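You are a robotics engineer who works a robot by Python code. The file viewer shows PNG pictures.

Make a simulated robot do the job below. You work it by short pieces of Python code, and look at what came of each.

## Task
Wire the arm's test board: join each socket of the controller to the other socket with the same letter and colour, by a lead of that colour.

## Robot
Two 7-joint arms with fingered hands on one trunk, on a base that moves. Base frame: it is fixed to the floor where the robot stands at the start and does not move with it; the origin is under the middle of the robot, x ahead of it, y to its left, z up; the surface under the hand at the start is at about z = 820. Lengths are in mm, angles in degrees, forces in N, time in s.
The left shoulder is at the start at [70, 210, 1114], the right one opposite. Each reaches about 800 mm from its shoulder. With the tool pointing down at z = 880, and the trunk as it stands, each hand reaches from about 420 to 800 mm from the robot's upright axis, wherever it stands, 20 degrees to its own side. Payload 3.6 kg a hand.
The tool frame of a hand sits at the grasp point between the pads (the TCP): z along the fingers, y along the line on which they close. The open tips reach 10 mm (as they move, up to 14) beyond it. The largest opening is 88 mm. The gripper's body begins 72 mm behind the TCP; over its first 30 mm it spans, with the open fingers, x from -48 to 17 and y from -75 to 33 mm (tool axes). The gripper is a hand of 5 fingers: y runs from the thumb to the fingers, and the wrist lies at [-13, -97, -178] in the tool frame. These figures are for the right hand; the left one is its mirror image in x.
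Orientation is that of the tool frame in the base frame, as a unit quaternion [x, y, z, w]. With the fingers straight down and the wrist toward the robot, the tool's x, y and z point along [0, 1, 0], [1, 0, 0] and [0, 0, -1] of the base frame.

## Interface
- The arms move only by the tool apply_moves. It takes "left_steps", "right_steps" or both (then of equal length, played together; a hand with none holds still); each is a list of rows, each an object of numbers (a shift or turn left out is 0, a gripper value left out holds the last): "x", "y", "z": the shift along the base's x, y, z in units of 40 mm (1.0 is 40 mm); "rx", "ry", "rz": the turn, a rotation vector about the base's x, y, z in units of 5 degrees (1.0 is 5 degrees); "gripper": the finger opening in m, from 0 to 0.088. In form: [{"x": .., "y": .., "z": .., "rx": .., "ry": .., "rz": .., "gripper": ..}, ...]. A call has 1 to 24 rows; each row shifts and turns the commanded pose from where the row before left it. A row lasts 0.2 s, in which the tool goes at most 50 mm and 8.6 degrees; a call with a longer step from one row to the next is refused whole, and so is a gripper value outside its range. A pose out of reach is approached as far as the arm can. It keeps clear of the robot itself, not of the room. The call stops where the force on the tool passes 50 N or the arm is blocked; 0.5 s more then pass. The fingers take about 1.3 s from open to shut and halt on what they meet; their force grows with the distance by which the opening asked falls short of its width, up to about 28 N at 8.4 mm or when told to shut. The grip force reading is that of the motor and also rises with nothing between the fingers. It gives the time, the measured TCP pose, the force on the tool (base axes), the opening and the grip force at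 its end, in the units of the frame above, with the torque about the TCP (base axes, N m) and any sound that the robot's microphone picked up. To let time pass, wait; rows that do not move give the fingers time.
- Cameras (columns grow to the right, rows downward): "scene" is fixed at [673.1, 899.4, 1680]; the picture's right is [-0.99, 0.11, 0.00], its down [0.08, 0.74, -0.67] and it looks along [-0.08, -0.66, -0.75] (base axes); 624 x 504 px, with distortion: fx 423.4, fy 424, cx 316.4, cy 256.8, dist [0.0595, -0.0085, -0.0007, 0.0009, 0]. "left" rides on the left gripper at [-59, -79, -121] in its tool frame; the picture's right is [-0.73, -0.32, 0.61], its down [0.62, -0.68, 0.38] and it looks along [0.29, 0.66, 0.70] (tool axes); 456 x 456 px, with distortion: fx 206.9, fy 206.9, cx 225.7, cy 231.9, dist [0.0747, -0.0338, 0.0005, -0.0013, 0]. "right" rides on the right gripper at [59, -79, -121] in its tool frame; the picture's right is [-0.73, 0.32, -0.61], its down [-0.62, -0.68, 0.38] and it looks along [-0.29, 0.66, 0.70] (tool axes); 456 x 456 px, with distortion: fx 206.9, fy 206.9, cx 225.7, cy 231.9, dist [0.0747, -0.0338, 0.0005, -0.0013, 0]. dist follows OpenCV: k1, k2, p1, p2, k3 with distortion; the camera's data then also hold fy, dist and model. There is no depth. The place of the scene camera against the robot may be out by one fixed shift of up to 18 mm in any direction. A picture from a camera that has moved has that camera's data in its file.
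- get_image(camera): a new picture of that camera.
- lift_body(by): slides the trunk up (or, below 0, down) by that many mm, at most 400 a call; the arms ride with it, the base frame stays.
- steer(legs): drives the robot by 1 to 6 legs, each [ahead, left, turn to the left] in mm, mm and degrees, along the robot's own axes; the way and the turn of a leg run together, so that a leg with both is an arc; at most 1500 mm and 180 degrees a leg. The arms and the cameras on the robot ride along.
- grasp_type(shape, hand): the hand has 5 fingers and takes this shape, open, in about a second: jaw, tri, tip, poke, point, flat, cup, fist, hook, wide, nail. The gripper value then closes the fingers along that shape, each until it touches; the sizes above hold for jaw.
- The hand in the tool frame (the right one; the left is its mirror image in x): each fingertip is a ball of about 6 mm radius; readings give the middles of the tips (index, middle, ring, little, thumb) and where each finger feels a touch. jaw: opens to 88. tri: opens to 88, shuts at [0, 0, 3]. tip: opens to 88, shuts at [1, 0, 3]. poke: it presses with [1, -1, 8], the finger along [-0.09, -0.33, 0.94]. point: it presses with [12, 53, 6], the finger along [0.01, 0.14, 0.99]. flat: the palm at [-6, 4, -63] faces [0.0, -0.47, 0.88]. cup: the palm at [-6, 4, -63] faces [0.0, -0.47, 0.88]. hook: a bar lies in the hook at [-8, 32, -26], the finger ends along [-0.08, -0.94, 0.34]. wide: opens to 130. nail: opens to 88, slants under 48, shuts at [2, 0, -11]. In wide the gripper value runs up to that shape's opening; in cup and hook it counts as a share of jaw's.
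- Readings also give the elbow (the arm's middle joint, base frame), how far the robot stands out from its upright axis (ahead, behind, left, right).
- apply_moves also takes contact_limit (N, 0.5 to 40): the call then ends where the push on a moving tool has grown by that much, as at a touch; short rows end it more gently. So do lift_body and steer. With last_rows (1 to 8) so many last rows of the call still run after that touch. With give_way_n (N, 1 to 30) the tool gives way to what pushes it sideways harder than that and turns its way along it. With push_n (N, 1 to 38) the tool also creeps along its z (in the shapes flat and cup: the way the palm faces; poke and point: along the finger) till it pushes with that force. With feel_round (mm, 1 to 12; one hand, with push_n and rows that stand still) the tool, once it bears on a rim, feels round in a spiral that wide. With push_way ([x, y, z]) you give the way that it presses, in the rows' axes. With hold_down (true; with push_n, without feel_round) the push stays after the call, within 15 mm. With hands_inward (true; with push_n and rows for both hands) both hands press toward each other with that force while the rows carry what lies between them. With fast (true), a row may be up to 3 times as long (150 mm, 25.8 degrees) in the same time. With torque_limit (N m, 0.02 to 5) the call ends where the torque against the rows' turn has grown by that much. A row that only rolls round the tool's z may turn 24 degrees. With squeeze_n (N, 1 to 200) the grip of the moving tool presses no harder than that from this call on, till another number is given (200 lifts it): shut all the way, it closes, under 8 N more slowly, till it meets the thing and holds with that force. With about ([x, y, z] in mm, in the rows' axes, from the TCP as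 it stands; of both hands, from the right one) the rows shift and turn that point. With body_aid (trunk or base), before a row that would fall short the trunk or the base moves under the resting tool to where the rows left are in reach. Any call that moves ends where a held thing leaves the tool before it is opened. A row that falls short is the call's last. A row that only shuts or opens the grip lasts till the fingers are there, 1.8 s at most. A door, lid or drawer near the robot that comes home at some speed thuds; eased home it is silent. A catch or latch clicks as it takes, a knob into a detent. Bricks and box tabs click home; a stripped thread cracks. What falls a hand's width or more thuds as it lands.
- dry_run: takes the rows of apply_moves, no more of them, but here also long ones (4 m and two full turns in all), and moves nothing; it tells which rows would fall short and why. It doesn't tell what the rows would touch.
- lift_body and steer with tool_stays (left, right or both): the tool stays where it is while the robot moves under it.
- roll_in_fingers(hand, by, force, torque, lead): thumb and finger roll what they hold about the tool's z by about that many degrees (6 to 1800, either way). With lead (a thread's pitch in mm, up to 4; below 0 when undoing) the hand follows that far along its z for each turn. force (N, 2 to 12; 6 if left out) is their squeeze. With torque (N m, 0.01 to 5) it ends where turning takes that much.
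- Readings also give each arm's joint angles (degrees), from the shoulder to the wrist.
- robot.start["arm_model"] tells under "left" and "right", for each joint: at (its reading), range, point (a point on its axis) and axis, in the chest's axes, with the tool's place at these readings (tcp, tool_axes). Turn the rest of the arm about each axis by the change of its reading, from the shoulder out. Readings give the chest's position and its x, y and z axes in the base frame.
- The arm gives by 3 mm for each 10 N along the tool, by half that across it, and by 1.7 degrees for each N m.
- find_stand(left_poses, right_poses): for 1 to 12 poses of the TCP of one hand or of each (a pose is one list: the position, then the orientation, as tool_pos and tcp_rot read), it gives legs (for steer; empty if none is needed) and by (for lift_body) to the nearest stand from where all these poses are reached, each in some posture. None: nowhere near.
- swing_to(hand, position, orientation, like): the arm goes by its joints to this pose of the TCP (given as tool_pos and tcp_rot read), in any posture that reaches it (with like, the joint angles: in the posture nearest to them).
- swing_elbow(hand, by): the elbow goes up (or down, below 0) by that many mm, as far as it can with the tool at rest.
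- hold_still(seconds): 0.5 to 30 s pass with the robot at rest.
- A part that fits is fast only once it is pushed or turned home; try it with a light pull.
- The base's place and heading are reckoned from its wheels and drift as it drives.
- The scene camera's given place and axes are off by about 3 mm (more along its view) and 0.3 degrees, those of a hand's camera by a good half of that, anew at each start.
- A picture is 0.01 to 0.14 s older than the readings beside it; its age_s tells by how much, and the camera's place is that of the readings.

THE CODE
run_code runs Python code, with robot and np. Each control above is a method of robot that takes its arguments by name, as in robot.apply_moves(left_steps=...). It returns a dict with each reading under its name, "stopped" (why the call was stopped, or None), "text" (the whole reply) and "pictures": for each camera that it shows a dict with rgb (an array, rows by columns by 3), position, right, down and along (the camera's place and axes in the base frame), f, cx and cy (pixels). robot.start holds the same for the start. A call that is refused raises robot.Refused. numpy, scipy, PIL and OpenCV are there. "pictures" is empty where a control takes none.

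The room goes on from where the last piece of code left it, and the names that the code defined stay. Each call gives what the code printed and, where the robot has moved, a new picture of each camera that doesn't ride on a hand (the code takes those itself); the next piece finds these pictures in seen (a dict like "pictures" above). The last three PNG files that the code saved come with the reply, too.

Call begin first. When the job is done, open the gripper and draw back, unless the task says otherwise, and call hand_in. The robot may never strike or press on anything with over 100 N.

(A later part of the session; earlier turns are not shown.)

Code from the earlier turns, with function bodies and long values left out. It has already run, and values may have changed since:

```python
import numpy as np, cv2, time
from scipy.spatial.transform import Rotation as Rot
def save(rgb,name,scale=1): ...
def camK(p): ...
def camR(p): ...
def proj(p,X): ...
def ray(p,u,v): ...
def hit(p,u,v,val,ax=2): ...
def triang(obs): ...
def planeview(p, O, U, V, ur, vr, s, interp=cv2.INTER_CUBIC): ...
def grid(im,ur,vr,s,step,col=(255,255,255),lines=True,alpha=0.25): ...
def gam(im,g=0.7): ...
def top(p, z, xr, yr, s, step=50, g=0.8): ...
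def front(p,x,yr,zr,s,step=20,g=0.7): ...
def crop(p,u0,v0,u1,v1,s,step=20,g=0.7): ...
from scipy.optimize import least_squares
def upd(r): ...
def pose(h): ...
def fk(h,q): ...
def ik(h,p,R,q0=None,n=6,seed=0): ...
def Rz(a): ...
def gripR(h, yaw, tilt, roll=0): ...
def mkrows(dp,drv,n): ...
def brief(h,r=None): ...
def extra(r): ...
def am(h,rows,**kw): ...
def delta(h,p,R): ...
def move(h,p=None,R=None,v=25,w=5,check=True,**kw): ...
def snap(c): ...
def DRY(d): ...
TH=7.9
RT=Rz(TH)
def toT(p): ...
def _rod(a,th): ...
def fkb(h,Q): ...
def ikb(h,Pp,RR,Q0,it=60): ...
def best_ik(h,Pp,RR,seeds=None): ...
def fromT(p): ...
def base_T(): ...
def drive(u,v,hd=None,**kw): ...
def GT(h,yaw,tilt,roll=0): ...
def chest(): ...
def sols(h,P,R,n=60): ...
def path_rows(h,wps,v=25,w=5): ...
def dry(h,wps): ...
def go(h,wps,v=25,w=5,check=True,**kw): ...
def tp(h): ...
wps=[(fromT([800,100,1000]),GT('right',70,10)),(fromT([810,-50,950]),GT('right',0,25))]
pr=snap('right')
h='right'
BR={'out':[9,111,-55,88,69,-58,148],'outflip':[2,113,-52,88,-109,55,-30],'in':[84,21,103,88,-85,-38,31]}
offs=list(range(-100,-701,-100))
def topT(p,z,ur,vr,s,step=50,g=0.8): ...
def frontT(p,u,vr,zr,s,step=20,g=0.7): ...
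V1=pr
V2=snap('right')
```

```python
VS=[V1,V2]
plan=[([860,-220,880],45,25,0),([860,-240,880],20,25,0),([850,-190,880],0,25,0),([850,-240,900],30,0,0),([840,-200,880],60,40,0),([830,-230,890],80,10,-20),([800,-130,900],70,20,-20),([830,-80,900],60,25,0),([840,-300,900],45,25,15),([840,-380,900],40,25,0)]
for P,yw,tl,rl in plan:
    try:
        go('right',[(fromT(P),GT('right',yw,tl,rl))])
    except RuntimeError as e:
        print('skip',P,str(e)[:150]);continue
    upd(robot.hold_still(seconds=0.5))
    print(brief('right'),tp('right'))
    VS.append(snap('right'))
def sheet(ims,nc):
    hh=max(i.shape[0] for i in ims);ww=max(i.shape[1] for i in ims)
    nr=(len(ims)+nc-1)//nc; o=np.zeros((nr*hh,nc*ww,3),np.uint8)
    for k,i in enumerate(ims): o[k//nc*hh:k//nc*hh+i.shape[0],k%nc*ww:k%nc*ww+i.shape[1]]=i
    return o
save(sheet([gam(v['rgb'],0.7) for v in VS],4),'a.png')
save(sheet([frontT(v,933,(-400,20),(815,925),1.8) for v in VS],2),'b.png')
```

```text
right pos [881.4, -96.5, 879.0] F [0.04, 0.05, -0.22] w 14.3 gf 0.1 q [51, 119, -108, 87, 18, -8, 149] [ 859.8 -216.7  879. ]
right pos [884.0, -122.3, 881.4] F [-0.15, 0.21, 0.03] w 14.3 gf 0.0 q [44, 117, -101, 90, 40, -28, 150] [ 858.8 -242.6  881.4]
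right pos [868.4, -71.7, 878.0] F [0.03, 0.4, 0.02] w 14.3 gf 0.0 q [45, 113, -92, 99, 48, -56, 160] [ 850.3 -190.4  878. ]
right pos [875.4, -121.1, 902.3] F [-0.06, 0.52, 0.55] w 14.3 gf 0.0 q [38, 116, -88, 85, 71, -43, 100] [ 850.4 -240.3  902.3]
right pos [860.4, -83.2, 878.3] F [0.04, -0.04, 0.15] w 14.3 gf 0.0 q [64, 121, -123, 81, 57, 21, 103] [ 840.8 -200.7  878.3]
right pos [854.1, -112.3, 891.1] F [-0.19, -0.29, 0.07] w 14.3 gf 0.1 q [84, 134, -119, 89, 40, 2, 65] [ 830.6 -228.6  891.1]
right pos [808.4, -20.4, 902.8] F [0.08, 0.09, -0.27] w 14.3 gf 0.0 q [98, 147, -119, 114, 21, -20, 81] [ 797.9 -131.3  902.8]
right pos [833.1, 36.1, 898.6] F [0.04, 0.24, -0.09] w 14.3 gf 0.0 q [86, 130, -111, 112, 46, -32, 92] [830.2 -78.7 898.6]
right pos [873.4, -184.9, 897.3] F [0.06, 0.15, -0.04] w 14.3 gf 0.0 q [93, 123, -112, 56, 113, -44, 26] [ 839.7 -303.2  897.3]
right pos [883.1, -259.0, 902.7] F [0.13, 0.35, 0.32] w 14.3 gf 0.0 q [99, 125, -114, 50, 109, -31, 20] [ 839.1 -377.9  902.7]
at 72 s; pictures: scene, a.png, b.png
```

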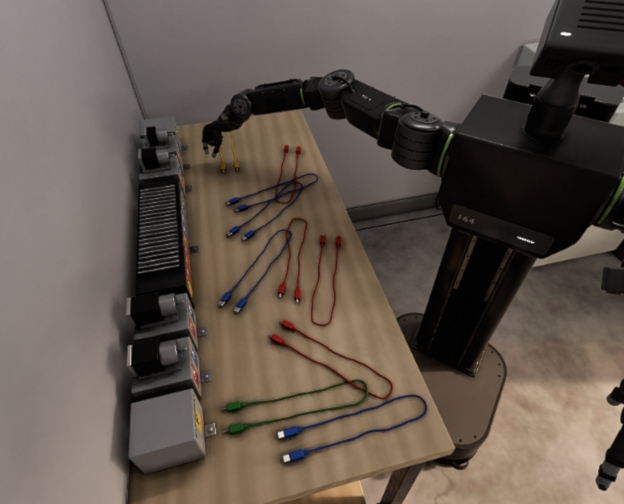

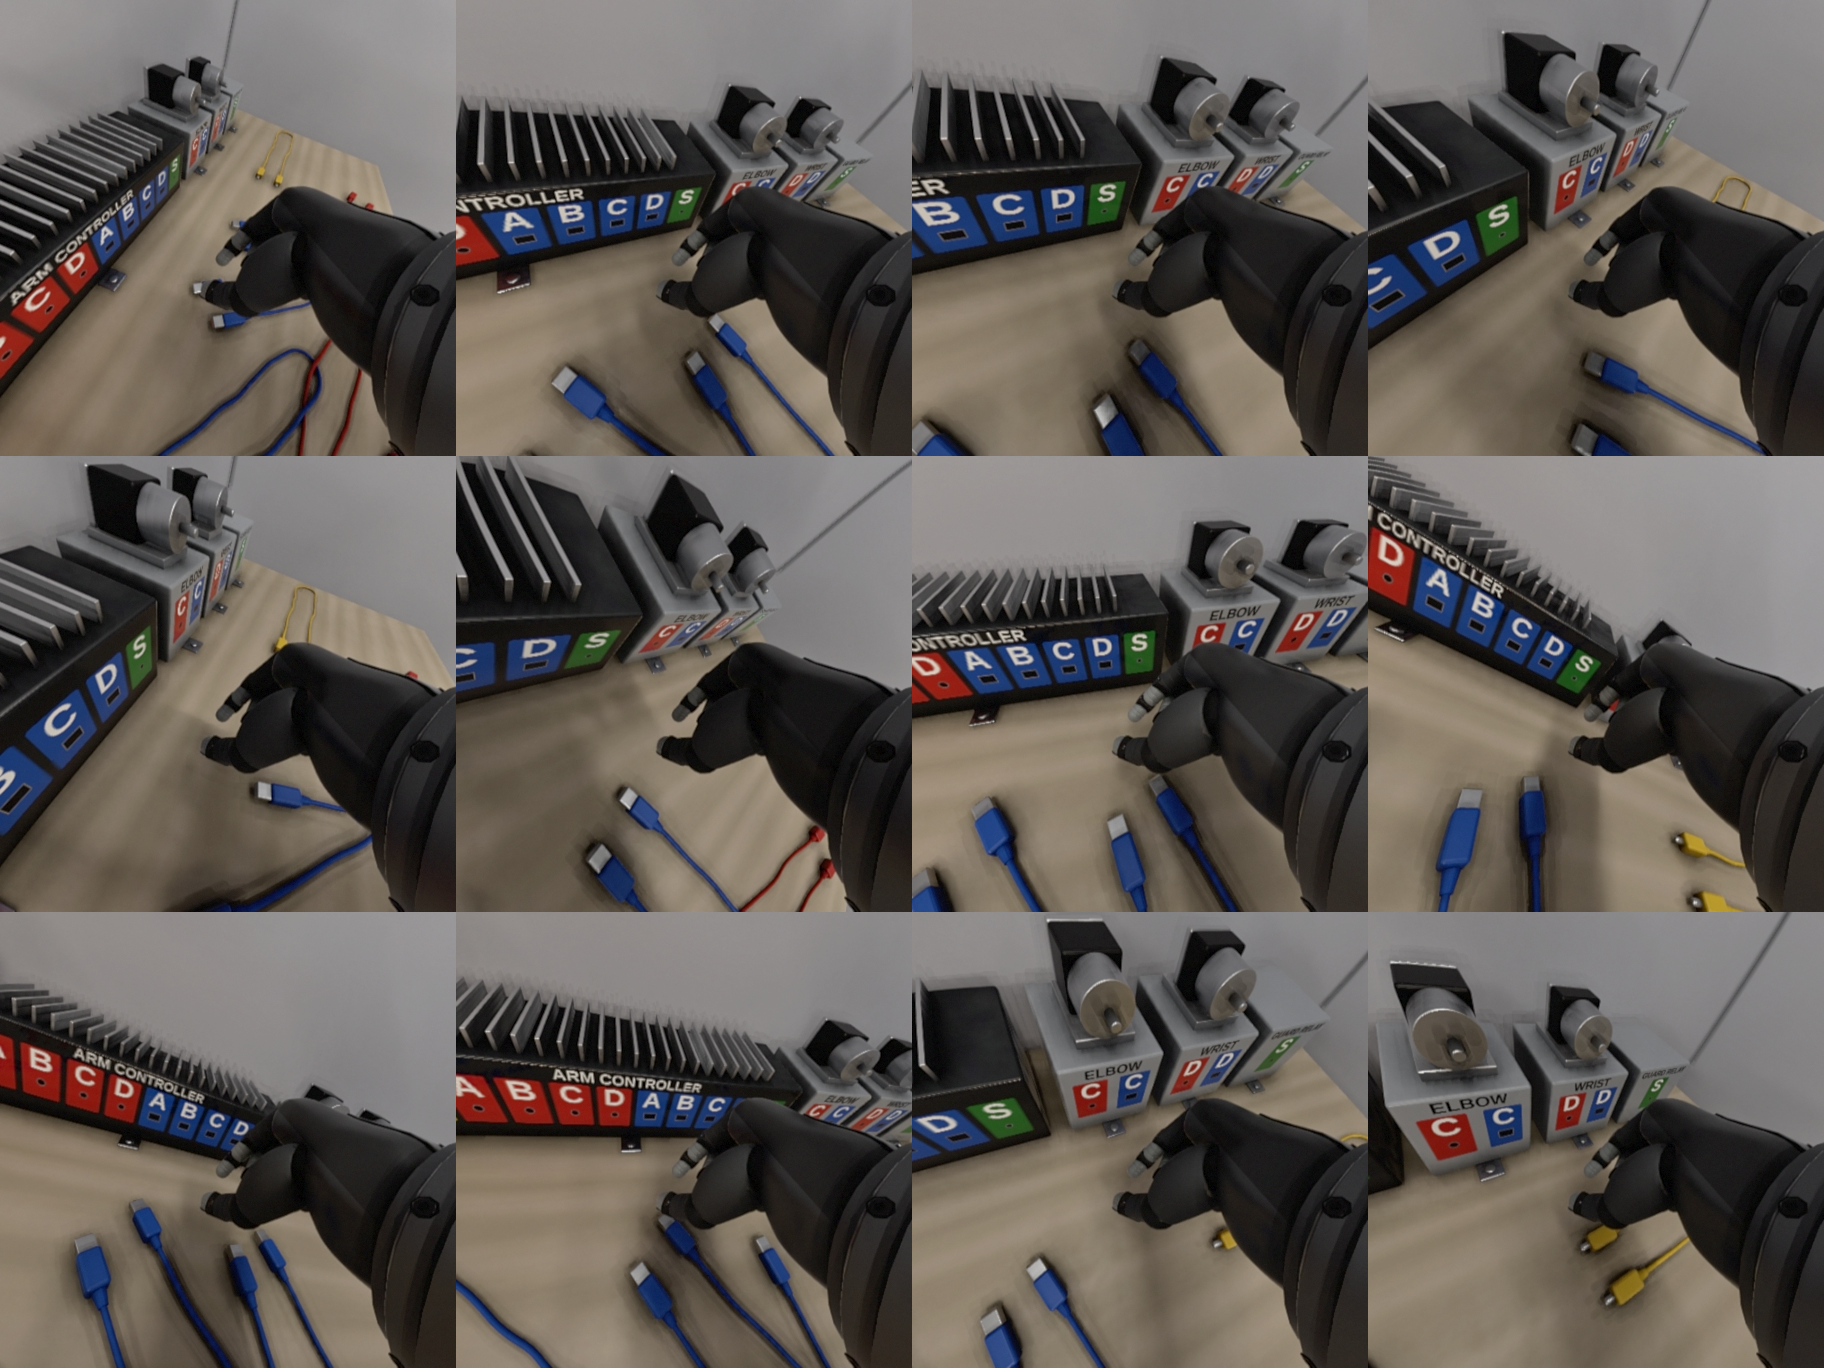

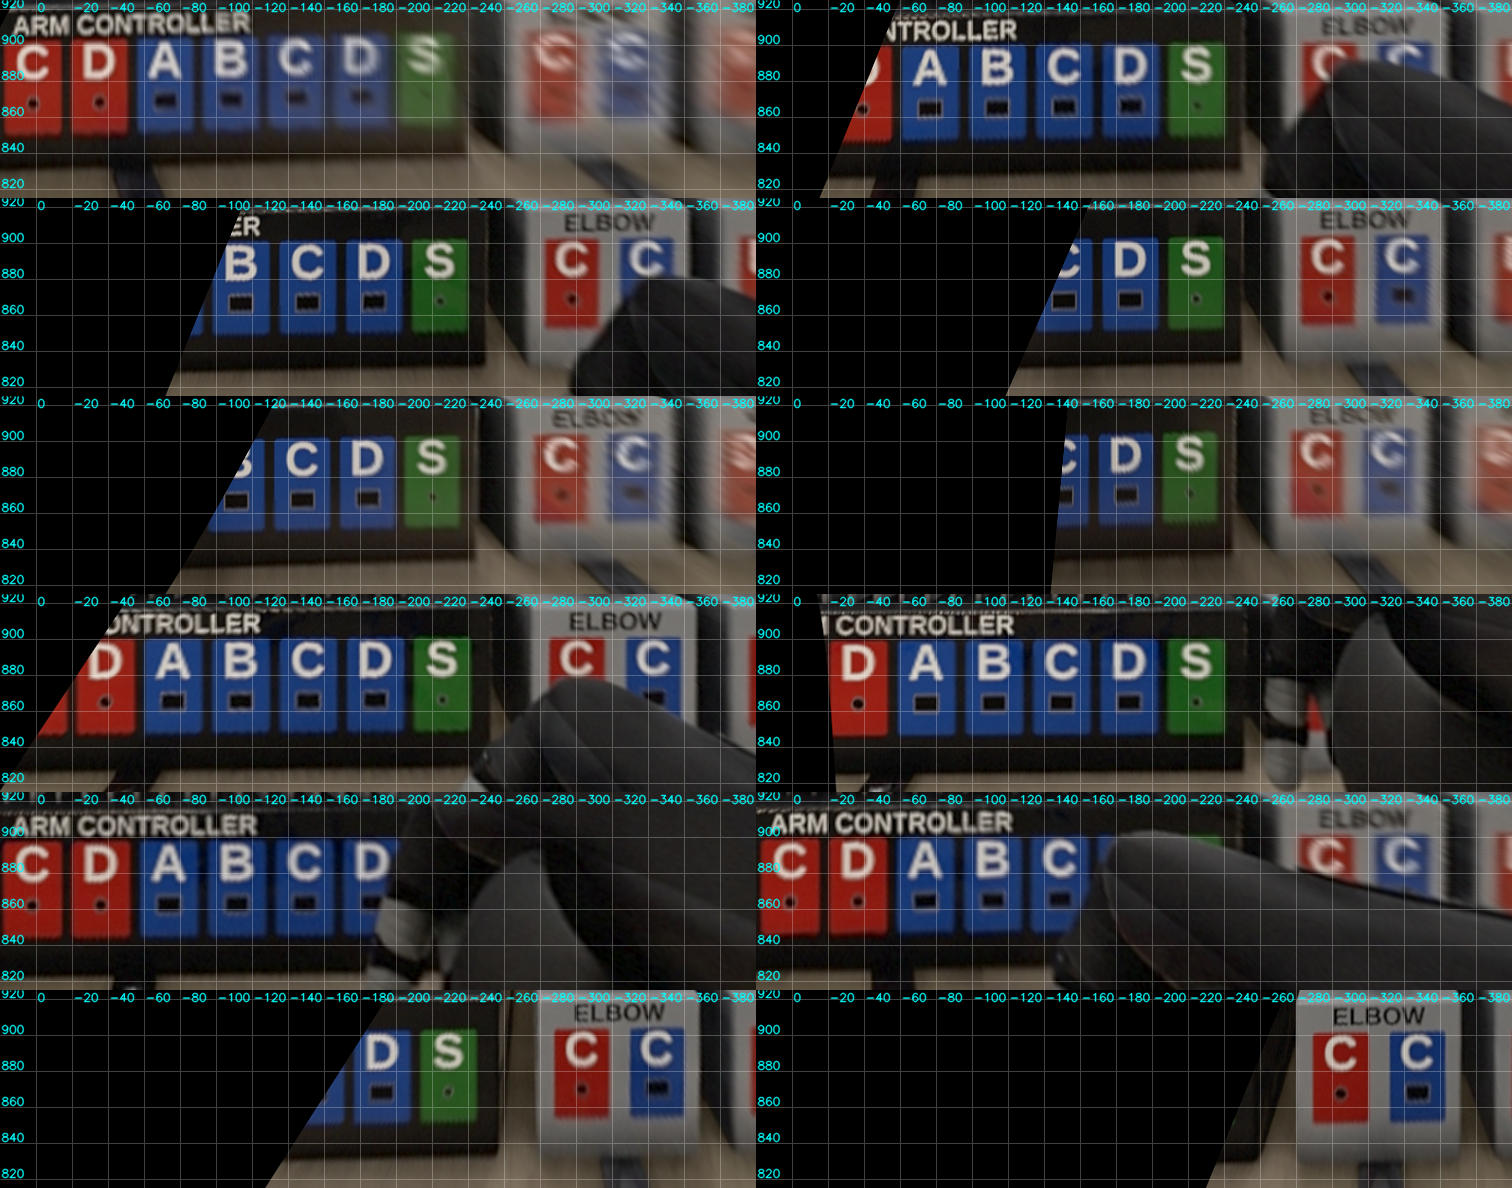

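```python
lib4=r'''
from scipy import ndimage as ndi
def handmask_make(views):
    st=np.stack([v['rgb'].astype(float) for v in views]); m=st.max(0).max(-1)
    return m
def colmask(im,col):
    f=im.astype(float)+1; r,g,b=f[...,0],f[...,1],f[...,2]
    if col=='r': return (r>1.7*g)&(r>1.7*b)&(r>35)
    if col=='b': return (b>1.5*r)&(b>1.2*g)&(b>25)
    if col=='g': return (g>1.25*r)&(g>1.25*b)&(g>20)
    if col=='y': return (r>2.0*b)&(g>1.7*b)&(r>60)&(g>0.55*r)
def detect(p,X,col,Vd,s=4,win=9,dbg=None):
    # X: guess of the hole centre (base frame); Vd: unit vector along the face to the left
    a=(26,-26);b=(46,-30)
    im=planeview(p,X,Vd,[0,0,1],a,b,s,cv2.INTER_LINEAR).astype(float)
    uv=proj(p,[X+Vd*i+np.array([0,0,j]) for i in (-14,14) for j in (-12,34)])
    if uv.min()<2 or uv.max()>453: return None
    if HM[p['hand']][uv[:,1].astype(int),uv[:,0].astype(int)].any(): return None
    cm=colmask(im,col); lab,n=ndi.label(cm)
    if n==0: return None
    cx,cy=26*s,46*s
    sub=lab[cy-10*s:cy+10*s,cx-12*s:cx+12*s]; 
    if (sub>0).sum()<100: return None
    k=np.bincount(sub[sub>0]).argmax(); cm=lab==k
    pts=np.argwhere(cm)[:,::-1].astype(np.int32); hull=np.zeros(cm.shape,np.uint8); cv2.fillConvexPoly(hull,cv2.convexHull(pts),1)
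    inner=ndi.binary_erosion(hull,iterations=int(2*s))
    ch={'r':0,'b':2,'g':1,'y':0}[col]; I=im[...,ch]; bg=np.median(I[cm])
    yy,xx=np.mgrid[:I.shape[0],:I.shape[1]]
    sm=ndi.gaussian_filter(I,1.2*s)
    zone=inner&(abs(xx-cx)<win*s)&(abs(yy-cy)<win*s)
    if zone.sum()<20: return None
    y0,x0=np.unravel_index(np.where(zone,sm,1e9).argmin(),I.shape)
    mn=I[max(0,y0-s):y0+s,max(0,x0-s):x0+s].min()
    if mn>0.75*bg: return None
    thr=0.7*bg+0.3*mn
    l2,_=ndi.label((I<thr)&inner); 
    if l2[y0,x0]==0: return None
    hm=l2==l2[y0,x0]; w=np.clip(thr-I,0,0.35*(bg-mn))*hm
    hx,hy=(w*xx).sum()/w.sum(),(w*yy).sum()/w.sum()
    out={}
    f=lambda x,y: proj(p,X+Vd*(26-x/s)+np.array([0,0,46-y/s]))
    out['hole']=f(hx,hy); out['area']=hm.sum()/s/s; out['off']=np.array([26-hx/s,46-hy/s]); out['parea']=hull.sum()/s/s
    out['patch']=f((hull*xx).sum()/hull.sum(),(hull*yy).sum()/hull.sum())
    if dbg is not None:
        d=gam(im.astype(np.uint8),0.7); cv2.drawMarker(d,(int(round(hx)),int(round(hy))),(255,255,0),cv2.MARKER_CROSS,8,1); dbg.append(d)
    return out
'''
open('lib4.py','w').write(lib4);exec(lib4)
hm=np.zeros((456,456),np.uint8)
cv2.fillPoly(hm,[np.array([(212,255),(230,228),(275,185),(305,182),(350,197),(456,225),(456,456),(382,456),(365,375),(325,340),(300,305),(245,322),(198,303),(196,280)],np.int32)],1)
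HM={'right':hm>0,'left':hm[:,::-1]>0}
SK={}
for i,n in enumerate(['yP','rA','rB','rC','rD','bA','bB','bC','bD','gS']):
    SK['c'+n]=np.array([938,-77+(5-i)*37.7,863.])
SK['urC']=np.array([938,-304,865.]);SK['ubC']=np.array([938,-346,865.])
SK['urD']=np.array([938,-415,865.]);SK['ubD']=np.array([938,-457,865.]);SK['ugS']=np.array([938,-550,865.])
OB=[];dbg=[]
for k,v in enumerate(VS):
    for n,X in SK.items():
        if np.linalg.norm(fromT(X)-v['position'])>300: continue
        o=detect(v,fromT(X),n[1],RT[:,1],dbg=dbg)
        if o: OB.append((k,n,o)); print(k,n,o['off'].round(1),round(o['area']),round(o['parea']))
save(sheet(dbg,12),'a.png',0.7)
```

```text
0 crC [ 2.3 -4.5] 39 1973
0 crD [ 1.4 -3.7] 38 1990
0 cbA [ 0.8 -2.8] 125 2016
0 cbB [ 0.6 -2.1] 107 2535
1 cbA [ 1.8 -4.4] 120 1924
1 cbB [ 0.9 -4. ] 119 1923
1 cbC [-0.1 -3.4] 120 1927
1 cbD [-0.7 -3. ] 118 1920
1 cgS [-1.2 -2.5] 17 1925
2 cbC [ 2.1 -1.8] 120 1864
2 cbD [ 1.5 -1.3] 116 1853
2 cgS [ 0.9 -0.9] 13 1808
3 cbD [ 1.4 -1.9] 125 1856
3 cgS [ 0.6 -1.3] 12 1826
3 urC [-0.4 -1.8] 37 1719
3 ubC [-2.2 -1.1] 117 1563
4 cbC [ 2.3 -4.5] 124 1918
4 cbD [ 1.4 -3.7] 122 1928
4 cgS [ 0.7 -2.9] 17 1899
4 urC [ 0.5 -3.5] 45 1648
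4 ubC [-0.7 -2.5] 132 841
5 cbD [ 1.8 -3.5] 123 1865
5 cgS [ 1.2 -2.7] 19 1869
5 urC [ 1.5 -2.4] 44 1596
5 ubC [ 0.5 -1.5] 122 748
6 cbA [ 4.4 -1.7] 123 1932
6 cbB [ 3.4 -1.4] 115 1924
6 cbC [ 2.6 -1.2] 120 1918
6 cbD [ 1.9 -0.8] 117 1903
6 cgS [ 1.2 -0.7] 10 1849
7 crD [ 5.9 -1.7] 38 1873
7 cbA [ 4.9 -1.5] 122 1902
7 cbB [ 4.1 -1.3] 121 1905
7 cbC [ 3.4 -1.1] 115 1904
7 cbD [ 2.7 -0.9] 116 1903
7 cgS [ 2.4 -0.7] 13 1844
8 crC [ 5.6 -3.8] 37 1942
8 crD [ 4.5 -3.5] 38 1930
8 cbA [ 3.5 -3.2] 122 1933
8 cbB [ 2.6 -2.8] 117 1944
8 cbC [ 1.8 -2.6] 121 1937
9 crB [ 5.5 -4.6] 39 1947
9 crC [ 4.1 -4. ] 37 1954
9 crD [ 3.  -3.6] 36 1957
9 cbA [ 2.  -3.3] 112 1940
9 cbB [ 1.2 -2.9] 115 1944
10 cgS [ 0.9 -1.9] 13 1861
10 urC [-0.2 -2.3] 40 1720
10 ubC [-2.  -1.7] 125 1663
10 urD [-2.9 -0.5] 39 1658
10 ubD [-4.  0.] 116 1554
11 urC [-0.1 -3.4] 40 1736
11 ubC [-2.3 -2.7] 120 1706
11 urD [-3.9 -1.7] 36 1707
11 ubD [-5.2 -1. ] 120 1639
at 72 s; pictures: a.png
```

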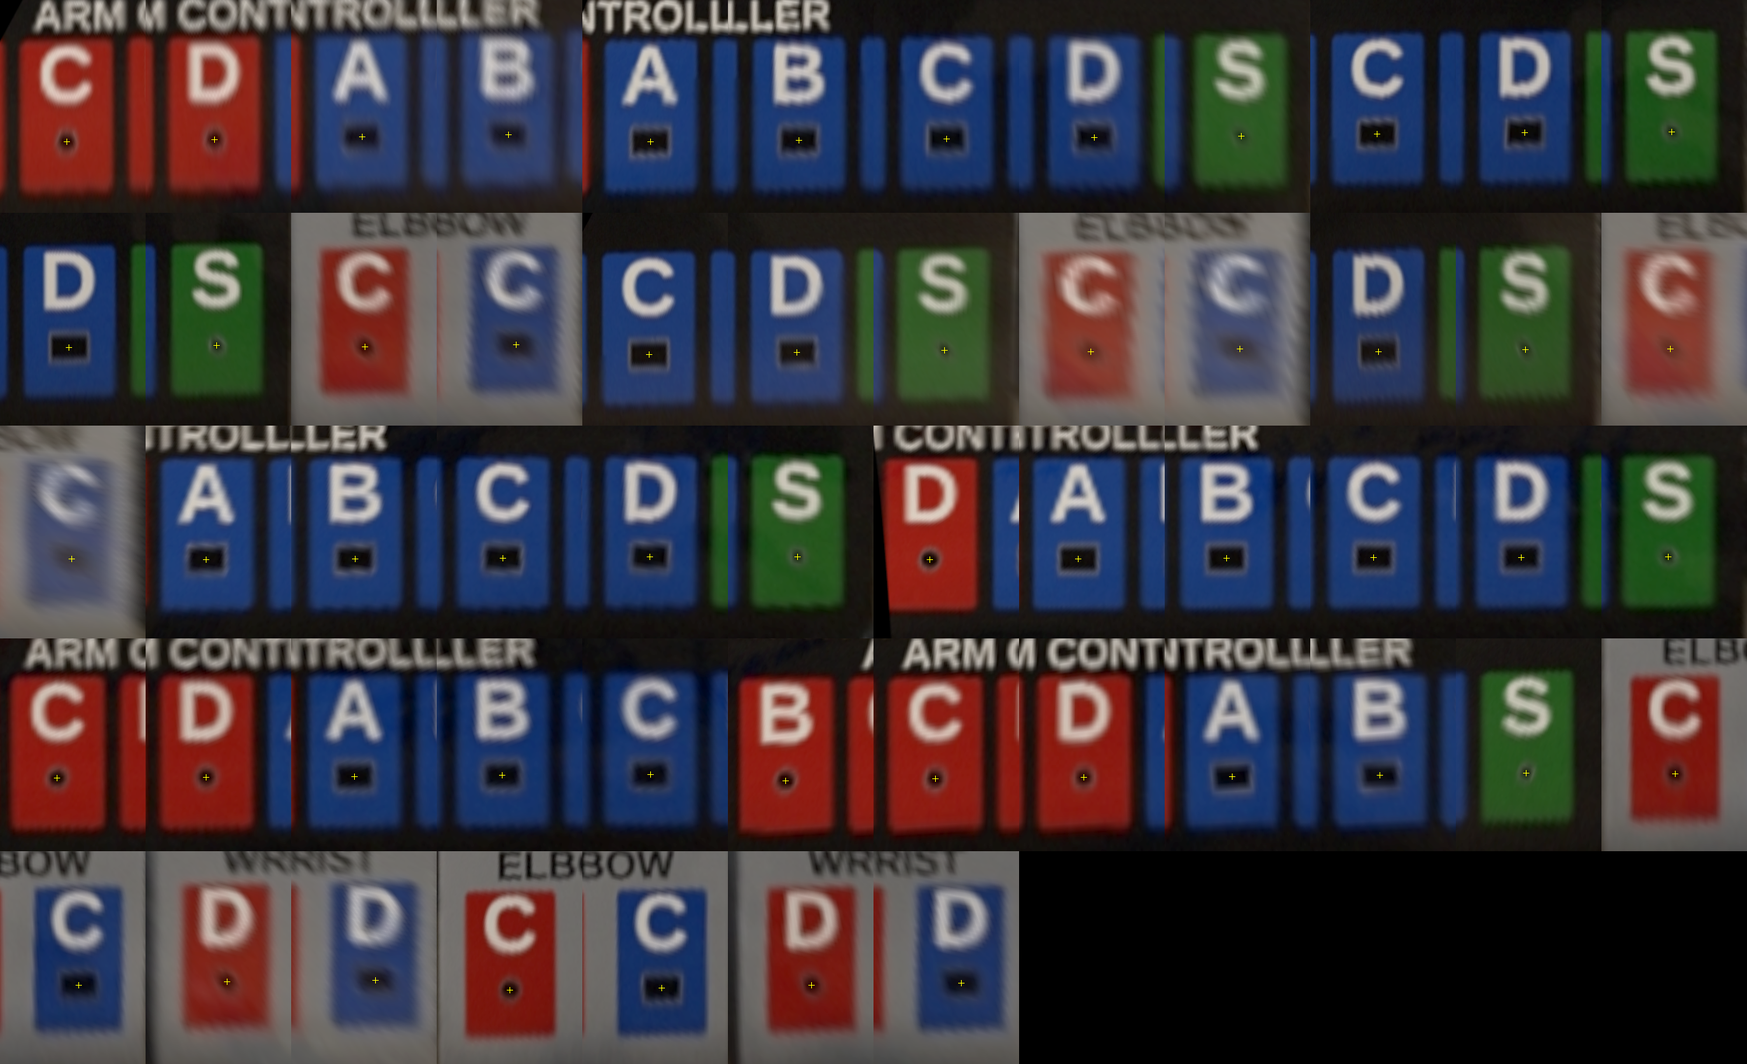

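```python
def adj(p,c):
    q=dict(p); R=camR(p)
    q['position']=p['position']+R.T@c[:3]
    R2=Rot.from_rotvec(np.radians(c[3:6])).as_matrix()@R
    q['right'],q['down'],q['along']=R2
    return q
names=sorted(set(n for k,n,o in OB))
cidx={'c'+n:i for i,n in enumerate(['yP','rA','rB','rC','rD','bA','bB','bC','bD','gS'])}
un=[n for n in names if n[0]=='u']
def pts(x):
    u0,v0,z0,ang,pitch=x[6:11]; d=np.array([-np.sin(np.radians(ang)),np.cos(np.radians(ang)),0])
    o={n:np.array([u0,v0,z0])+d*(5-i)*pitch for n,i in cidx.items()}
    for j,n in enumerate(un): o[n]=x[11+3*j:14+3*j]
    return o
def res(x,per=False):
    o=pts(x);out=[]
    base=11+3*len(un)
    vs=[adj(v,x[:6]+(x[base+6*k:base+6*k+6] if per else 0)) for k,v in enumerate(VS)]
    for k,n,ob in OB: out.append((proj(vs[k],fromT(o[n]))-ob['hole'])/0.2)
    out=np.concatenate(out)
    pri=x[:6]/np.array([1.5,1.5,1.5,.2,.2,.2])
    if per: pri=np.r_[pri,(x[base:].reshape(-1,6)/np.array([.6,.6,.6,.15,.15,.15])).ravel()]
    return np.r_[out,pri]
x0=np.r_[np.zeros(6),938,-77,863,0,37.7,np.concatenate([SK[n] for n in un])]
s=least_squares(res,x0);print(s.x.round(2));rr=s.fun[:2*len(OB)].reshape(-1,2)*.2;print('rms px',rr.std())
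for k in range(len(VS)): print(k,np.array([rr[i] for i,o in enumerate(OB) if o[0]==k]).round(1).tolist())
s2=least_squares(res,np.r_[s.x,np.zeros(6*len(VS))],kwargs=dict(per=True));print(s2.x[:11+3*len(un)].round(2));rr=s2.fun[:2*len(OB)].reshape(-1,2)*.2;print('rms px',rr.std())
print(s2.x[11+3*len(un):].reshape(-1,6).round(2))
for v in VS[:12]: print((v['tR'].T@(v['position']-v['tp'])).round(1),(camR(v)@v['tR'])[2].round(3))
```

```text
[-1.6300e+00 -7.2000e-01  1.4300e+00  3.7000e-01 -3.1000e-01  1.4000e-01
  9.3562e+02 -7.4720e+01  8.6094e+02  6.4000e-01  3.7920e+01  9.3843e+02
 -3.4849e+02  8.6034e+02  9.4101e+02 -4.6540e+02  8.5884e+02  9.3831e+02
 -3.0441e+02  8.5993e+02  9.4075e+02 -4.2092e+02  8.5853e+02]
rms px 0.6279639574973876
0 [[0.6, 0.7], [0.3, 0.6], [0.2, 0.5], [0.1, 0.3]]
1 [[-2.5, -0.1], [-1.9, -0.3], [-1.6, -0.3], [-1.4, -0.4], [-1.3, -0.4]]
2 [[0.2, 0.7], [0.1, 0.6], [-0.1, 0.5]]
3 [[0.0, 0.9], [-0.4, 0.8], [-0.4, 1.0], [-0.5, 0.9]]
4 [[0.9, -1.4], [0.4, -1.1], [0.0, -0.9], [0.0, -0.7], [0.1, -0.8]]
5 [[0.4, -0.7], [0.2, -0.7], [0.1, -0.3], [0.1, -0.3]]
6 [[0.7, 0.5], [0.7, 0.5], [0.7, 0.5], [0.6, 0.6], [0.4, 0.5]]
7 [[-0.5, 0.4], [-0.1, 0.6], [0.2, 0.7], [0.3, 0.7], [0.2, 0.7], [0.2, 0.6]]
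8 [[0.7, -1.0], [0.6, -0.8], [0.6, -0.7], [0.4, -0.6], [0.2, -0.6]]
9 [[0.2, -0.5], [0.3, -0.3], [0.3, -0.3], [0.2, -0.3], [0.0, -0.3]]
10 [[-1.2, -0.3], [0.3, 0.2], [0.3, 0.2], [-0.0, 0.1], [-0.0, 0.1]]
11 [[-0.1, -0.1], [-0.1, -0.1], [0.0, -0.1], [0.0, -0.1]]
[-3.8000e-01  5.5000e-01  1.0900e+00  1.1000e-01  3.0000e-02 -3.0000e-02
  9.3559e+02 -7.4140e+01  8.6111e+02  5.1000e-01  3.8040e+01  9.3795e+02
 -3.4750e+02  8.6152e+02  9.3869e+02 -4.6188e+02  8.6197e+02  9.3771e+02
 -3.0350e+02  8.6125e+02  9.3866e+02 -4.1839e+02  8.6149e+02]
rms px 0.03997266907657108
[[ 0.26  0.43 -0.13  0.11 -0.07  0.05]
 [-0.59 -0.11 -0.81 -0.04  0.18  0.01]
 [ 0.    0.28  0.03  0.05 -0.    0.03]
 [-0.15  0.29  0.66  0.08  0.05  0.06]
 [ 0.09 -0.58  0.48 -0.1  -0.05 -0.05]
 [ 0.2  -0.24 -0.05 -0.03 -0.06 -0.05]
 [ 0.2   0.26  0.26  0.07 -0.07  0.04]
 [ 0.27  0.41 -0.23  0.07 -0.03  0.06]
 [ 0.16 -0.39  0.32 -0.08 -0.07 -0.1 ]
 [-0.12 -0.23  0.15 -0.04  0.01 -0.04]
 [-0.1   0.1  -0.43  0.01  0.04  0.01]
 [-0.29 -0.13 -0.08 -0.01  0.08 -0.04]]
[  60.7  -79.4 -119.5] [-0.29   0.66   0.693]
[  57.6  -77.8 -120.4] [-0.29   0.657  0.696]
[  58.8  -76.8 -120.9] [-0.289  0.657  0.697]
[  60.5  -77.7 -119.9] [-0.293  0.656  0.695]
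[  59.   -79.2 -120.2] [-0.289  0.657  0.696]
[  59.6  -79.  -119.8] [-0.291  0.658  0.695]
[  59.1  -78.4 -119.8] [-0.29   0.659  0.694]
[  58.9  -78.7 -121. ] [-0.291  0.656  0.696]
[  57.9  -78.9 -120.8] [-0.289  0.656  0.697]
[  57.6  -78.9 -121. ] [-0.287  0.658  0.696]
[  58.8  -77.  -121.4] [-0.289  0.657  0.697]
[  58.3  -77.7 -120.6] [-0.289  0.657  0.697]
at 72 s; pictures: none, as the robot has not moved
```

```python
VS_orig=VS
MP=np.mean([v['tR'].T@(v['position']-v['tp']) for v in VS],0)
MR=Rot.from_matrix([camR(v)@v['tR'] for v in VS]).mean().as_matrix()
print(MP,MR)
def viatool(v,w=1.0):
    q=dict(v); q['position']=w*(v['tp']+v['tR']@MP)+(1-w)*v['position']; R=w*(MR@v['tR'].T)+(1-w)*camR(v); q['right'],q['down'],q['along']=R; return q
for w in [0,0.5,1,1.5]:
    VS=[viatool(v,w) for v in VS_orig]
    s=least_squares(res,x0);rr=s.fun[:2*len(OB)].reshape(-1,2)*.2;print(w,'rms px',rr.std(),s.x[:11].round(2))
VS=VS_orig
for i in range(4):
    r=upd(robot.hold_still(seconds=0.5)); p=snap('right'); print(r['right_tool_pos'],r['right_tcp_rot'],p['position'],p['along'],r['right_joint angles'])
for i in range(6):
    r=am('right',[dict(z=0.1*(-1)**i)]); p=snap('right'); 
    c,C=chest(); f=fk('right',r['right_joint angles'])
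    print(r['right_tool_pos'],r['right_tcp_rot'],p['position'],(p['tR'].T@(p['position']-p['tp'])).round(1),(c+C@f[0]).round(1))
```

```text
[  58.90242086  -78.28925174 -120.43009719] [[-0.72611702  0.32260844 -0.60718849]
 [-0.62350584 -0.68118164  0.38370829]
 [-0.28981812  0.65720269  0.69576582]]
0 rms px 0.6279640931196586 [-1.6300e+00 -7.2000e-01  1.4300e+00  3.7000e-01 -3.1000e-01  1.4000e-01
  9.3562e+02 -7.4720e+01  8.6094e+02  6.4000e-01  3.7920e+01]
0.5 rms px 0.4121816084182439 [-8.7000e-01 -1.3000e-01  6.8000e-01  3.1000e-01 -1.3000e-01  5.0000e-02
  9.3514e+02 -7.4190e+01  8.6143e+02  5.5000e-01  3.7940e+01]
1 rms px 0.3380023529048421 [-8.0000e-02  4.4000e-01 -9.0000e-02  2.5000e-01  6.0000e-02 -4.0000e-02
  9.3467e+02 -7.3640e+01  8.6189e+02  4.5000e-01  3.7960e+01]
1.5 rms px 0.4749998906128061 [ 7.4000e-01  1.0000e+00 -8.9000e-01  2.0000e-01  2.6000e-01 -1.2000e-01
  9.3421e+02 -7.3070e+01  8.6234e+02  3.6000e-01  3.7980e+01]
[883.2, -258.9, 902.7] [0.893, 0.395, 0.198, -0.089] [ 827.  -205.7 1036.8] [ 0.5073 -0.4154 -0.755 ] [99.2, 125.2, -114.5, 50.1, 109.4, -31.0, 20.5]
[883.2, -258.9, 902.7] [0.893, 0.395, 0.198, -0.089] [ 827.  -205.7 1036.8] [ 0.5073 -0.4153 -0.755 ] [99.2, 125.2, -114.5, 50.1, 109.4, -30.9, 20.5]
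[883.2, -258.9, 902.7] [0.893, 0.395, 0.198, -0.089] [ 827.  -205.7 1036.8] [ 0.5074 -0.4153 -0.755 ] [99.2, 125.2, -114.5, 50.1, 109.4, -31.0, 20.5]
[883.2, -258.9, 902.7] [0.893, 0.395, 0.198, -0.089] [ 827.  -205.7 1036.8] [ 0.5073 -0.4154 -0.755 ] [99.2, 125.2, -114.5, 50.1, 109.4, -31.0, 20.5]
[884.0, -258.7, 905.5] [0.893, 0.395, 0.198, -0.089] [ 827.3 -205.  1040.9] [  58.8  -78.4 -121.8] [ 882.3 -260.   905.3]
[883.9, -257.9, 902.5] [0.893, 0.395, 0.197, -0.09] [ 827.3 -204.7 1037.9] [  58.3  -78.4 -121.8] [ 882.7 -259.9  902.2]
[884.7, -258.1, 907.4] [0.893, 0.395, 0.198, -0.089] [ 830.1 -204.5 1040.8] [  59.1  -76.8 -119.4] [ 884.2 -259.4  906.4]
[886.2, -258.4, 902.3] [0.893, 0.395, 0.197, -0.09] [ 829.5 -204.7 1036.4] [  58.   -78.8 -120.5] [ 884.4 -259.8  902.2]
[884.7, -258.2, 906.7] [0.893, 0.395, 0.198, -0.089] [ 829.4 -204.5 1041. ] [  59.1  -77.4 -120.4] [ 884.3 -259.6  906.9]
[885.6, -258.6, 903.0] [0.893, 0.395, 0.197, -0.09] [ 828.3 -205.1 1036.5] [  57.3  -79.1 -120.1] [ 883.9 -259.7  902.5]
at 82 s; pictures: scene
```

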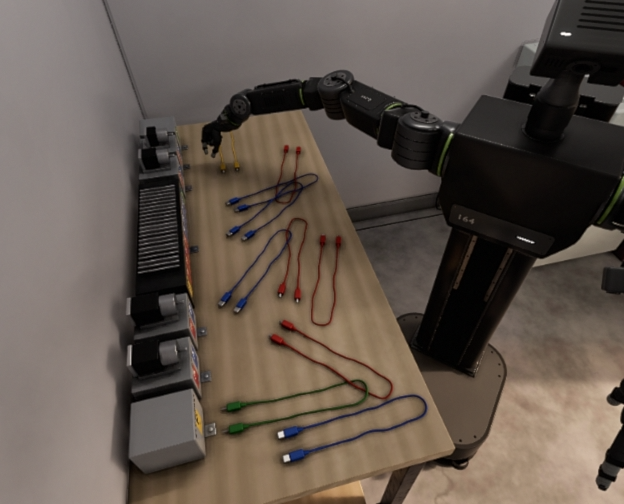

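```python
VS=[viatool(v,0.85) for v in VS_orig]
s2=least_squares(res,np.r_[s.x,np.zeros(6*len(VS))],kwargs=dict(per=True));np.set_printoptions(suppress=True,precision=2,linewidth=170)
print(s2.x[:11+3*len(un)].round(2))
nb=11+3*len(un)
VA=[adj(v,s2.x[:6]+s2.x[nb+6*k:nb+6*k+6]) for k,v in enumerate(VS)]
BM=pts(s2.x)
save(sheet([topT(VA[k],828,(740,860),(-260,-80),4,20) for k in [1,6,7,8]],2),'a.png')
save(sheet([crop(VA[7],60,300,200,456,5),crop(VA[11],190,300,300,400,7)],2),'b.png')
```

```text
[  -0.46    0.9     0.2     0.11    0.01   -0.07  934.67  -73.67  861.94    0.44   37.96  936.84 -346.45  862.28  937.31 -460.58  862.94  936.6  -302.53  862.07  937.37
 -417.19  862.38]
at 82 s; pictures: a.png, b.png
```

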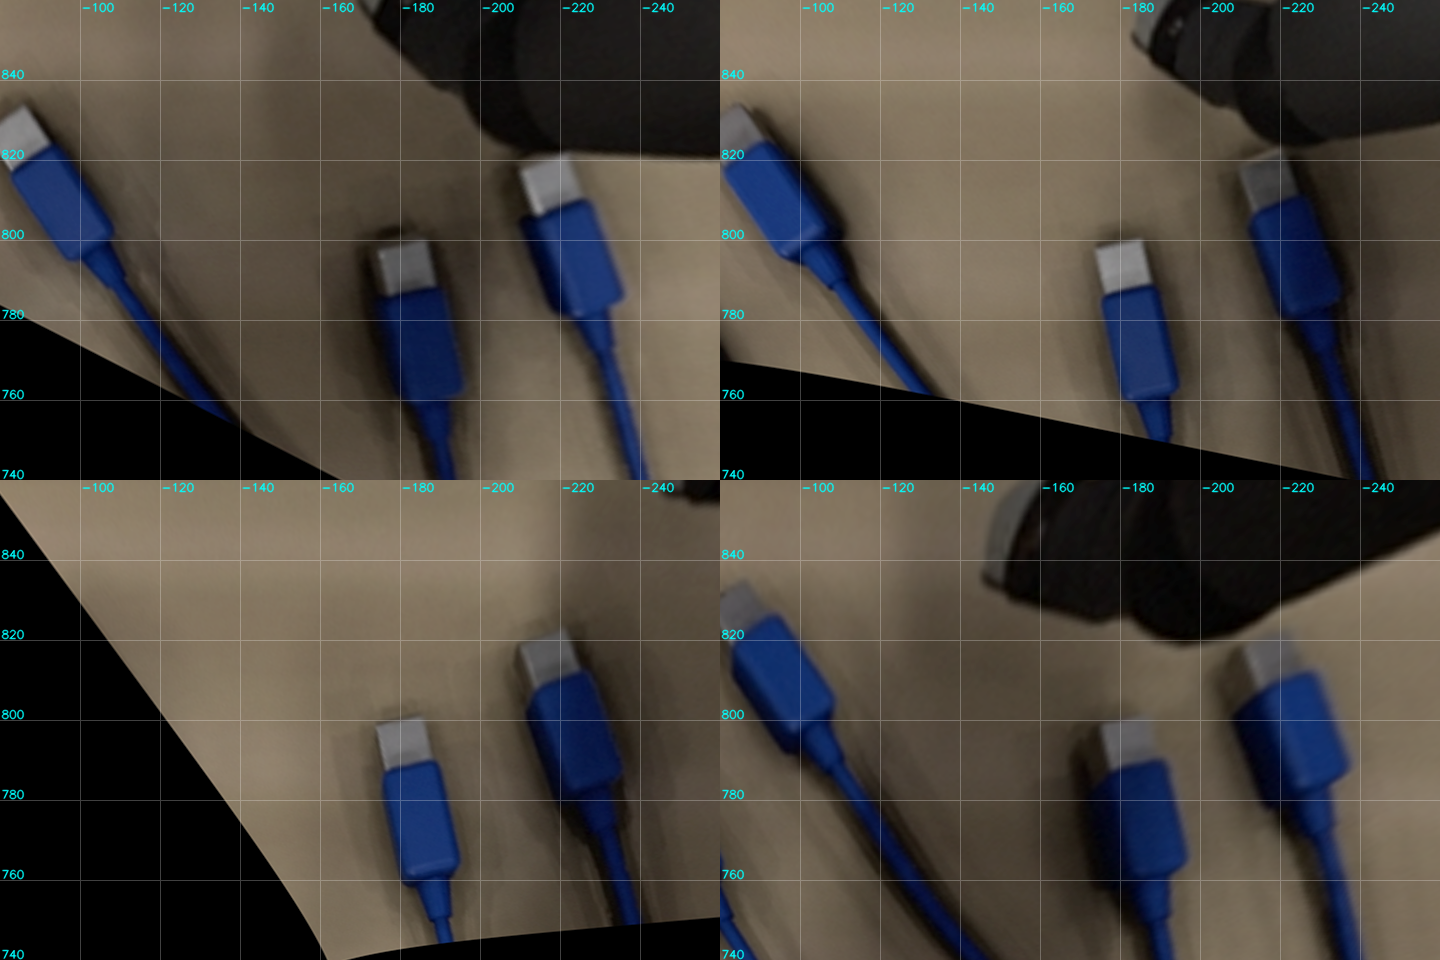

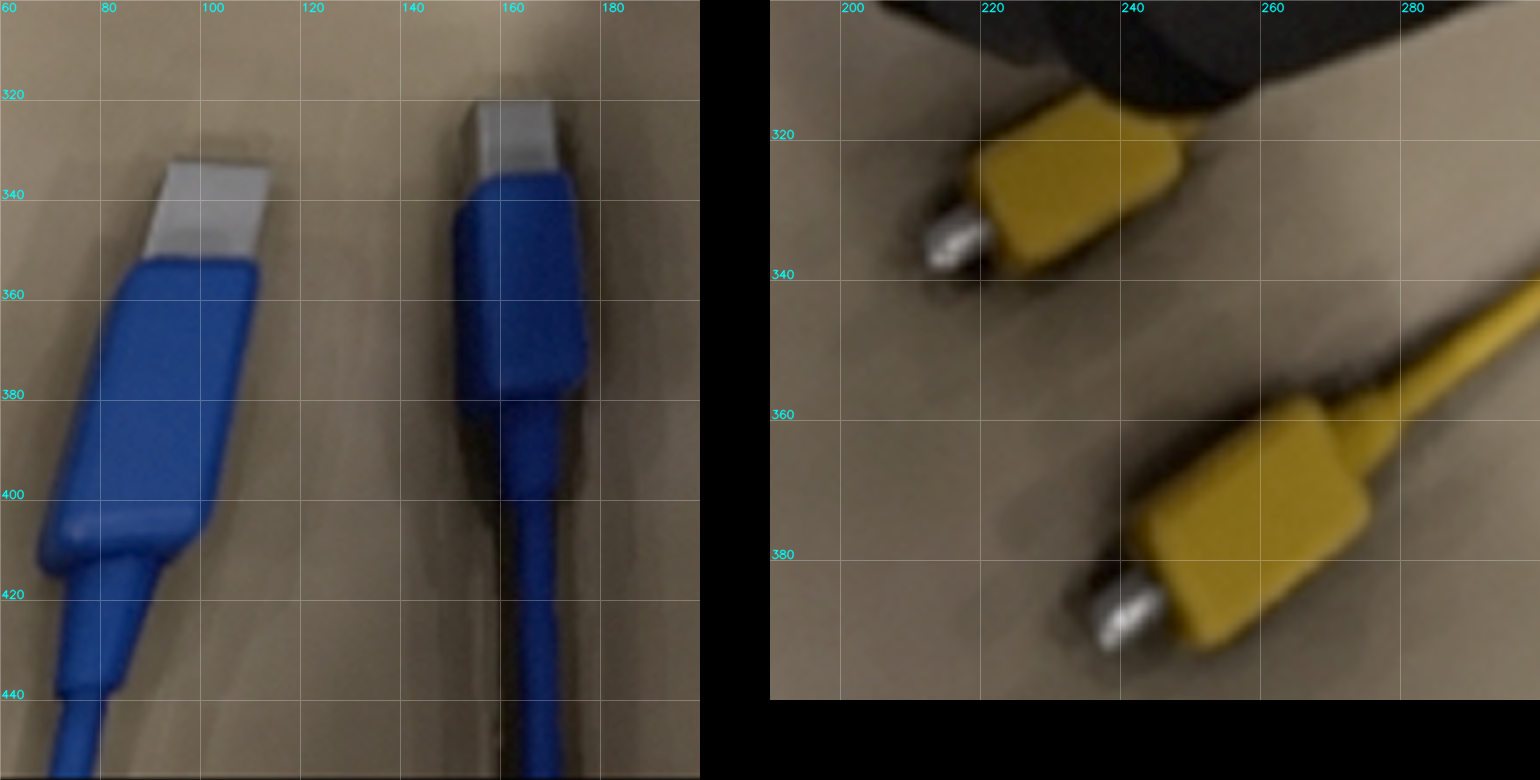

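```python
lib5=r'''
from scipy.spatial import ConvexHull
def colorness(im,col):
    f=im.astype(np.float32)+4; r,g,b=f[...,0],f[...,1],f[...,2]
    if col=='b': return (b-r)/(b+r)-0.22
    if col=='r': return (r-g)/(r+g)-0.30
    if col=='g': return (g-r)/(g+r)-0.07
    if col=='y': return (r+g-2*b)/(r+g+2*b)-0.33
DIM={'b':dict(L=27,W=15,H=10,rr=1.8,Lb=11,r1=3.8,r2=2.8,Lt=12,tw=12,th=7),
     'r':dict(L=27,W=15,H=10,rr=1.8,Lb=11,r1=3.8,r2=2.8,Lt=10,tw=5.5,th=5.5),
     'y':dict(L=27,W=15,H=10,rr=1.8,Lb=11,r1=3.8,r2=2.8,Lt=10,tw=5.5,th=5.5),
     'g':dict(L=27,W=15,H=10,rr=1.8,Lb=11,r1=3.8,r2=2.8,Lt=14,tw=3.5,th=3.5)}
class VC:
    # virtual pinhole view centred on X, s px per mm at X
    def __init__(s_,p,X,half=36,s=5,up=None):
        s_.p=p; s_.c=np.array(p['position']); d=X-s_.c; s_.D=np.linalg.norm(d); z=d/s_.D
        x=camR(p)[0]; x=x-z*(x@z); x/=np.linalg.norm(x); y=np.cross(z,x)
        s_.R=np.array([x,y,z]); s_.s=s; s_.half=half
        s_.im=planeview(p,X,x,y,(-half,half),(-half,half),s,cv2.INTER_CUBIC)
        us=-half+np.arange(s_.im.shape[0])/s
        uv=proj(p,X+us[None,:,None]*x+us[:,None,None]*y)
        s_.valid=(uv.min(-1)>1)&(uv.max(-1)<np.array(p['rgb'].shape[:2]).max()-2)
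        s_.uv=uv
    def pr(s_,X):
        Xc=(np.asarray(X)-s_.c)@s_.R.T
        return (Xc[...,:2]/Xc[...,2:]*s_.D+s_.half)*s_.s
    def scale(s_,X): return s_.D/((X-s_.c)@s_.R[2])*s_.s
def sdpoly(P,poly):
    a=poly;b=np.roll(poly,-1,0);e=b-a
    w=P[:,None]-a[None]; t=np.clip((w*e).sum(-1)/np.maximum((e*e).sum(-1),1e-9),0,1)
    d=np.linalg.norm(w-t[...,None]*e,axis=-1).min(1)
    cr=e[None,:,0]*w[...,1]-e[None,:,1]*w[...,0]
    ins=(cr>=0).all(1)|(cr<=0).all(1)
    return np.where(ins,-d,d)
def hull2(P): return P[ConvexHull(P).vertices]
_an=np.linspace(0,2*np.pi,16,endpoint=False)
def parts(d,col):
    r=d['rr']
    body=np.array([[x,y,z] for x in (-d['L']+r,-r) for y in (-d['W']/2+r,d['W']/2-r) for z in (-d['H']/2+r,d['H']/2-r)])
    ring=lambda x,r: np.stack([np.full(16,x),r*np.cos(_an),r*np.sin(_an)],1)
    boot=np.r_[ring(-d['L'],d['r1']),ring(-d['L']-d['Lb'],d['r2'])]
    if col=='b': tip=np.array([[x,y,z] for x in (0,d['Lt']) for y in (-d['tw']/2,d['tw']/2) for z in (-d['th']/2,d['th']/2)])
    else: tip=np.r_[ring(0,d['tw']/2),ring(d['Lt'],d['tw']/2)]
    return body,boot,tip
def sdplug(vc,P,X,R,d,col):
    body,boot,tip=parts(d,col)
    sc=vc.scale(X-R[:,0]*d['L']/2)
    s1=sdpoly(P,hull2(vc.pr(X+body@R.T)))-d['rr']*sc
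    s2=sdpoly(P,hull2(vc.pr(X+boot@R.T)))
    sd=np.minimum(s1,s2)
    if (vc.c-X)@R[:,0]>0:
        sd=np.maximum(sd,-sdpoly(P,hull2(vc.pr(X+tip@R.T))))
    return sd/sc
def contour(vc,col,ex=None):
    c=colorness(cv2.GaussianBlur(vc.im,(0,0),1.0),col)
    m=(c>0)&vc.valid
    m=ndi.binary_fill_holes(m) if False else m
    cs,_=cv2.findContours(m.astype(np.uint8),cv2.RETR_EXTERNAL,cv2.CHAIN_APPROX_NONE)
    P=np.concatenate([k[::2,0] for k in cs if len(k)>60]+[np.zeros((0,2),int)])
    ok=ndi.binary_erosion(vc.valid,iterations=4)
    if ex is not None: ok&=~ex
    return P[ok[P[:,1],P[:,0]]].astype(float)
def drawplug(vc,X,R,d,col,P=None,g=0.7,z=1):
    im=gam(vc.im,g).copy()
    body,boot,tip=parts(d,col); sc=vc.scale(X-R[:,0]*d['L']/2)
    hb=hull2(vc.pr(X+body@R.T)); hb=hull2((hb[:,None]+d['rr']*sc*np.stack([np.cos(_an),np.sin(_an)],1)[None]).reshape(-1,2))
    for hh,c in [(hb,(255,255,0)),(hull2(vc.pr(X+boot@R.T)),(255,255,0)),(hull2(vc.pr(X+tip@R.T)),(0,255,0))]:
        cv2.polylines(im,[(hh*16).astype(np.int32)],True,c,1,cv2.LINE_AA,4)
    if P is not None:
        for q in P[::2].astype(int): im[q[1],q[0]]=(255,0,255)
    return im
def eul(yaw,pitch=0,roll=0): return Rot.from_euler('ZYX',[yaw,pitch,roll],degrees=True).as_matrix()
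def selpts(vc,P,X,R,d,col,gate):
    if len(P)==0: return P
    sd=sdplug(vc,P,X,R,d,col); a=vc.pr(X); b=vc.pr(X-R[:,0]*(d['L']+d['Lb']-1.5)); t=(P-a)@(b-a)/((b-a)@(b-a))
    return P[(abs(sd)<gate)&(t<1)]
def handex(vc):
    if 'hand' not in vc.p: return None
    uv=np.clip(vc.uv,0,455).astype(int); return HM[vc.p['hand']][uv[...,1],uv[...,0]]
'''
open('lib5.py','w').write(lib5);exec(lib5)
# joint fit of dims on three blue plugs
init=[([789,-182,825],10),([809,-219,825],18),([822,-88,825],33)]
data=[]
for j,(X,yw) in enumerate(init):
    for k in range(1,11):
        Xb=fromT(X);R=eul(yw+TH)
        uv=proj(VA[k],[Xb,Xb-R[:,0]*30])
        if uv.min()<5 or uv.max()>450 or HM['right'][uv[:,1].astype(int),uv[:,0].astype(int)].any(): continue
        vc=VC(VA[k],Xb-R[:,0]*13); data.append((j,k,vc,contour(vc,'b',handex(vc))))
keys=['L','W','H','rr','r1','r2']
x=np.r_[[DIM['b'][k] for k in keys],np.concatenate([list(X)+[yw,0,0] for X,yw in init])].astype(float)
def unp(x,j):
    d=dict(DIM['b']);d.update(zip(keys,x[:6]));y=x[6+6*j:12+6*j];return fromT(y[:3]),eul(y[3]+TH,y[4],y[5]),d
for gate in [4,2,1.2]:
    sel=[selpts(vc,P,*unp(x,j),'b',gate) for j,k,vc,P in data]
    f=lambda x: np.concatenate([sdplug(vc,P,*unp(x,j),'b') for (j,k,vc,_),P in zip(data,sel)])
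    s=least_squares(f,x,loss='soft_l1',f_scale=0.4,max_nfev=15);x=s.x
print(x[:6],x[6:].reshape(-1,6),s.fun.std())
save(sheet([drawplug(vc,*unp(x,j),'b',P) for (j,k,vc,_),P in zip(data,sel)],5),'a.png')
```

```text
[27.91 14.77 12.65  3.42  4.61  2.77] [[ 787.45 -181.83  827.86   12.92   -3.29    1.62]
 [ 808.44 -218.27  828.42   20.02   -2.94    1.59]
 [ 820.63  -87.67  828.09   34.61   -2.74    5.1 ]] 0.34454378647789674
at 82 s; pictures: a.png
```

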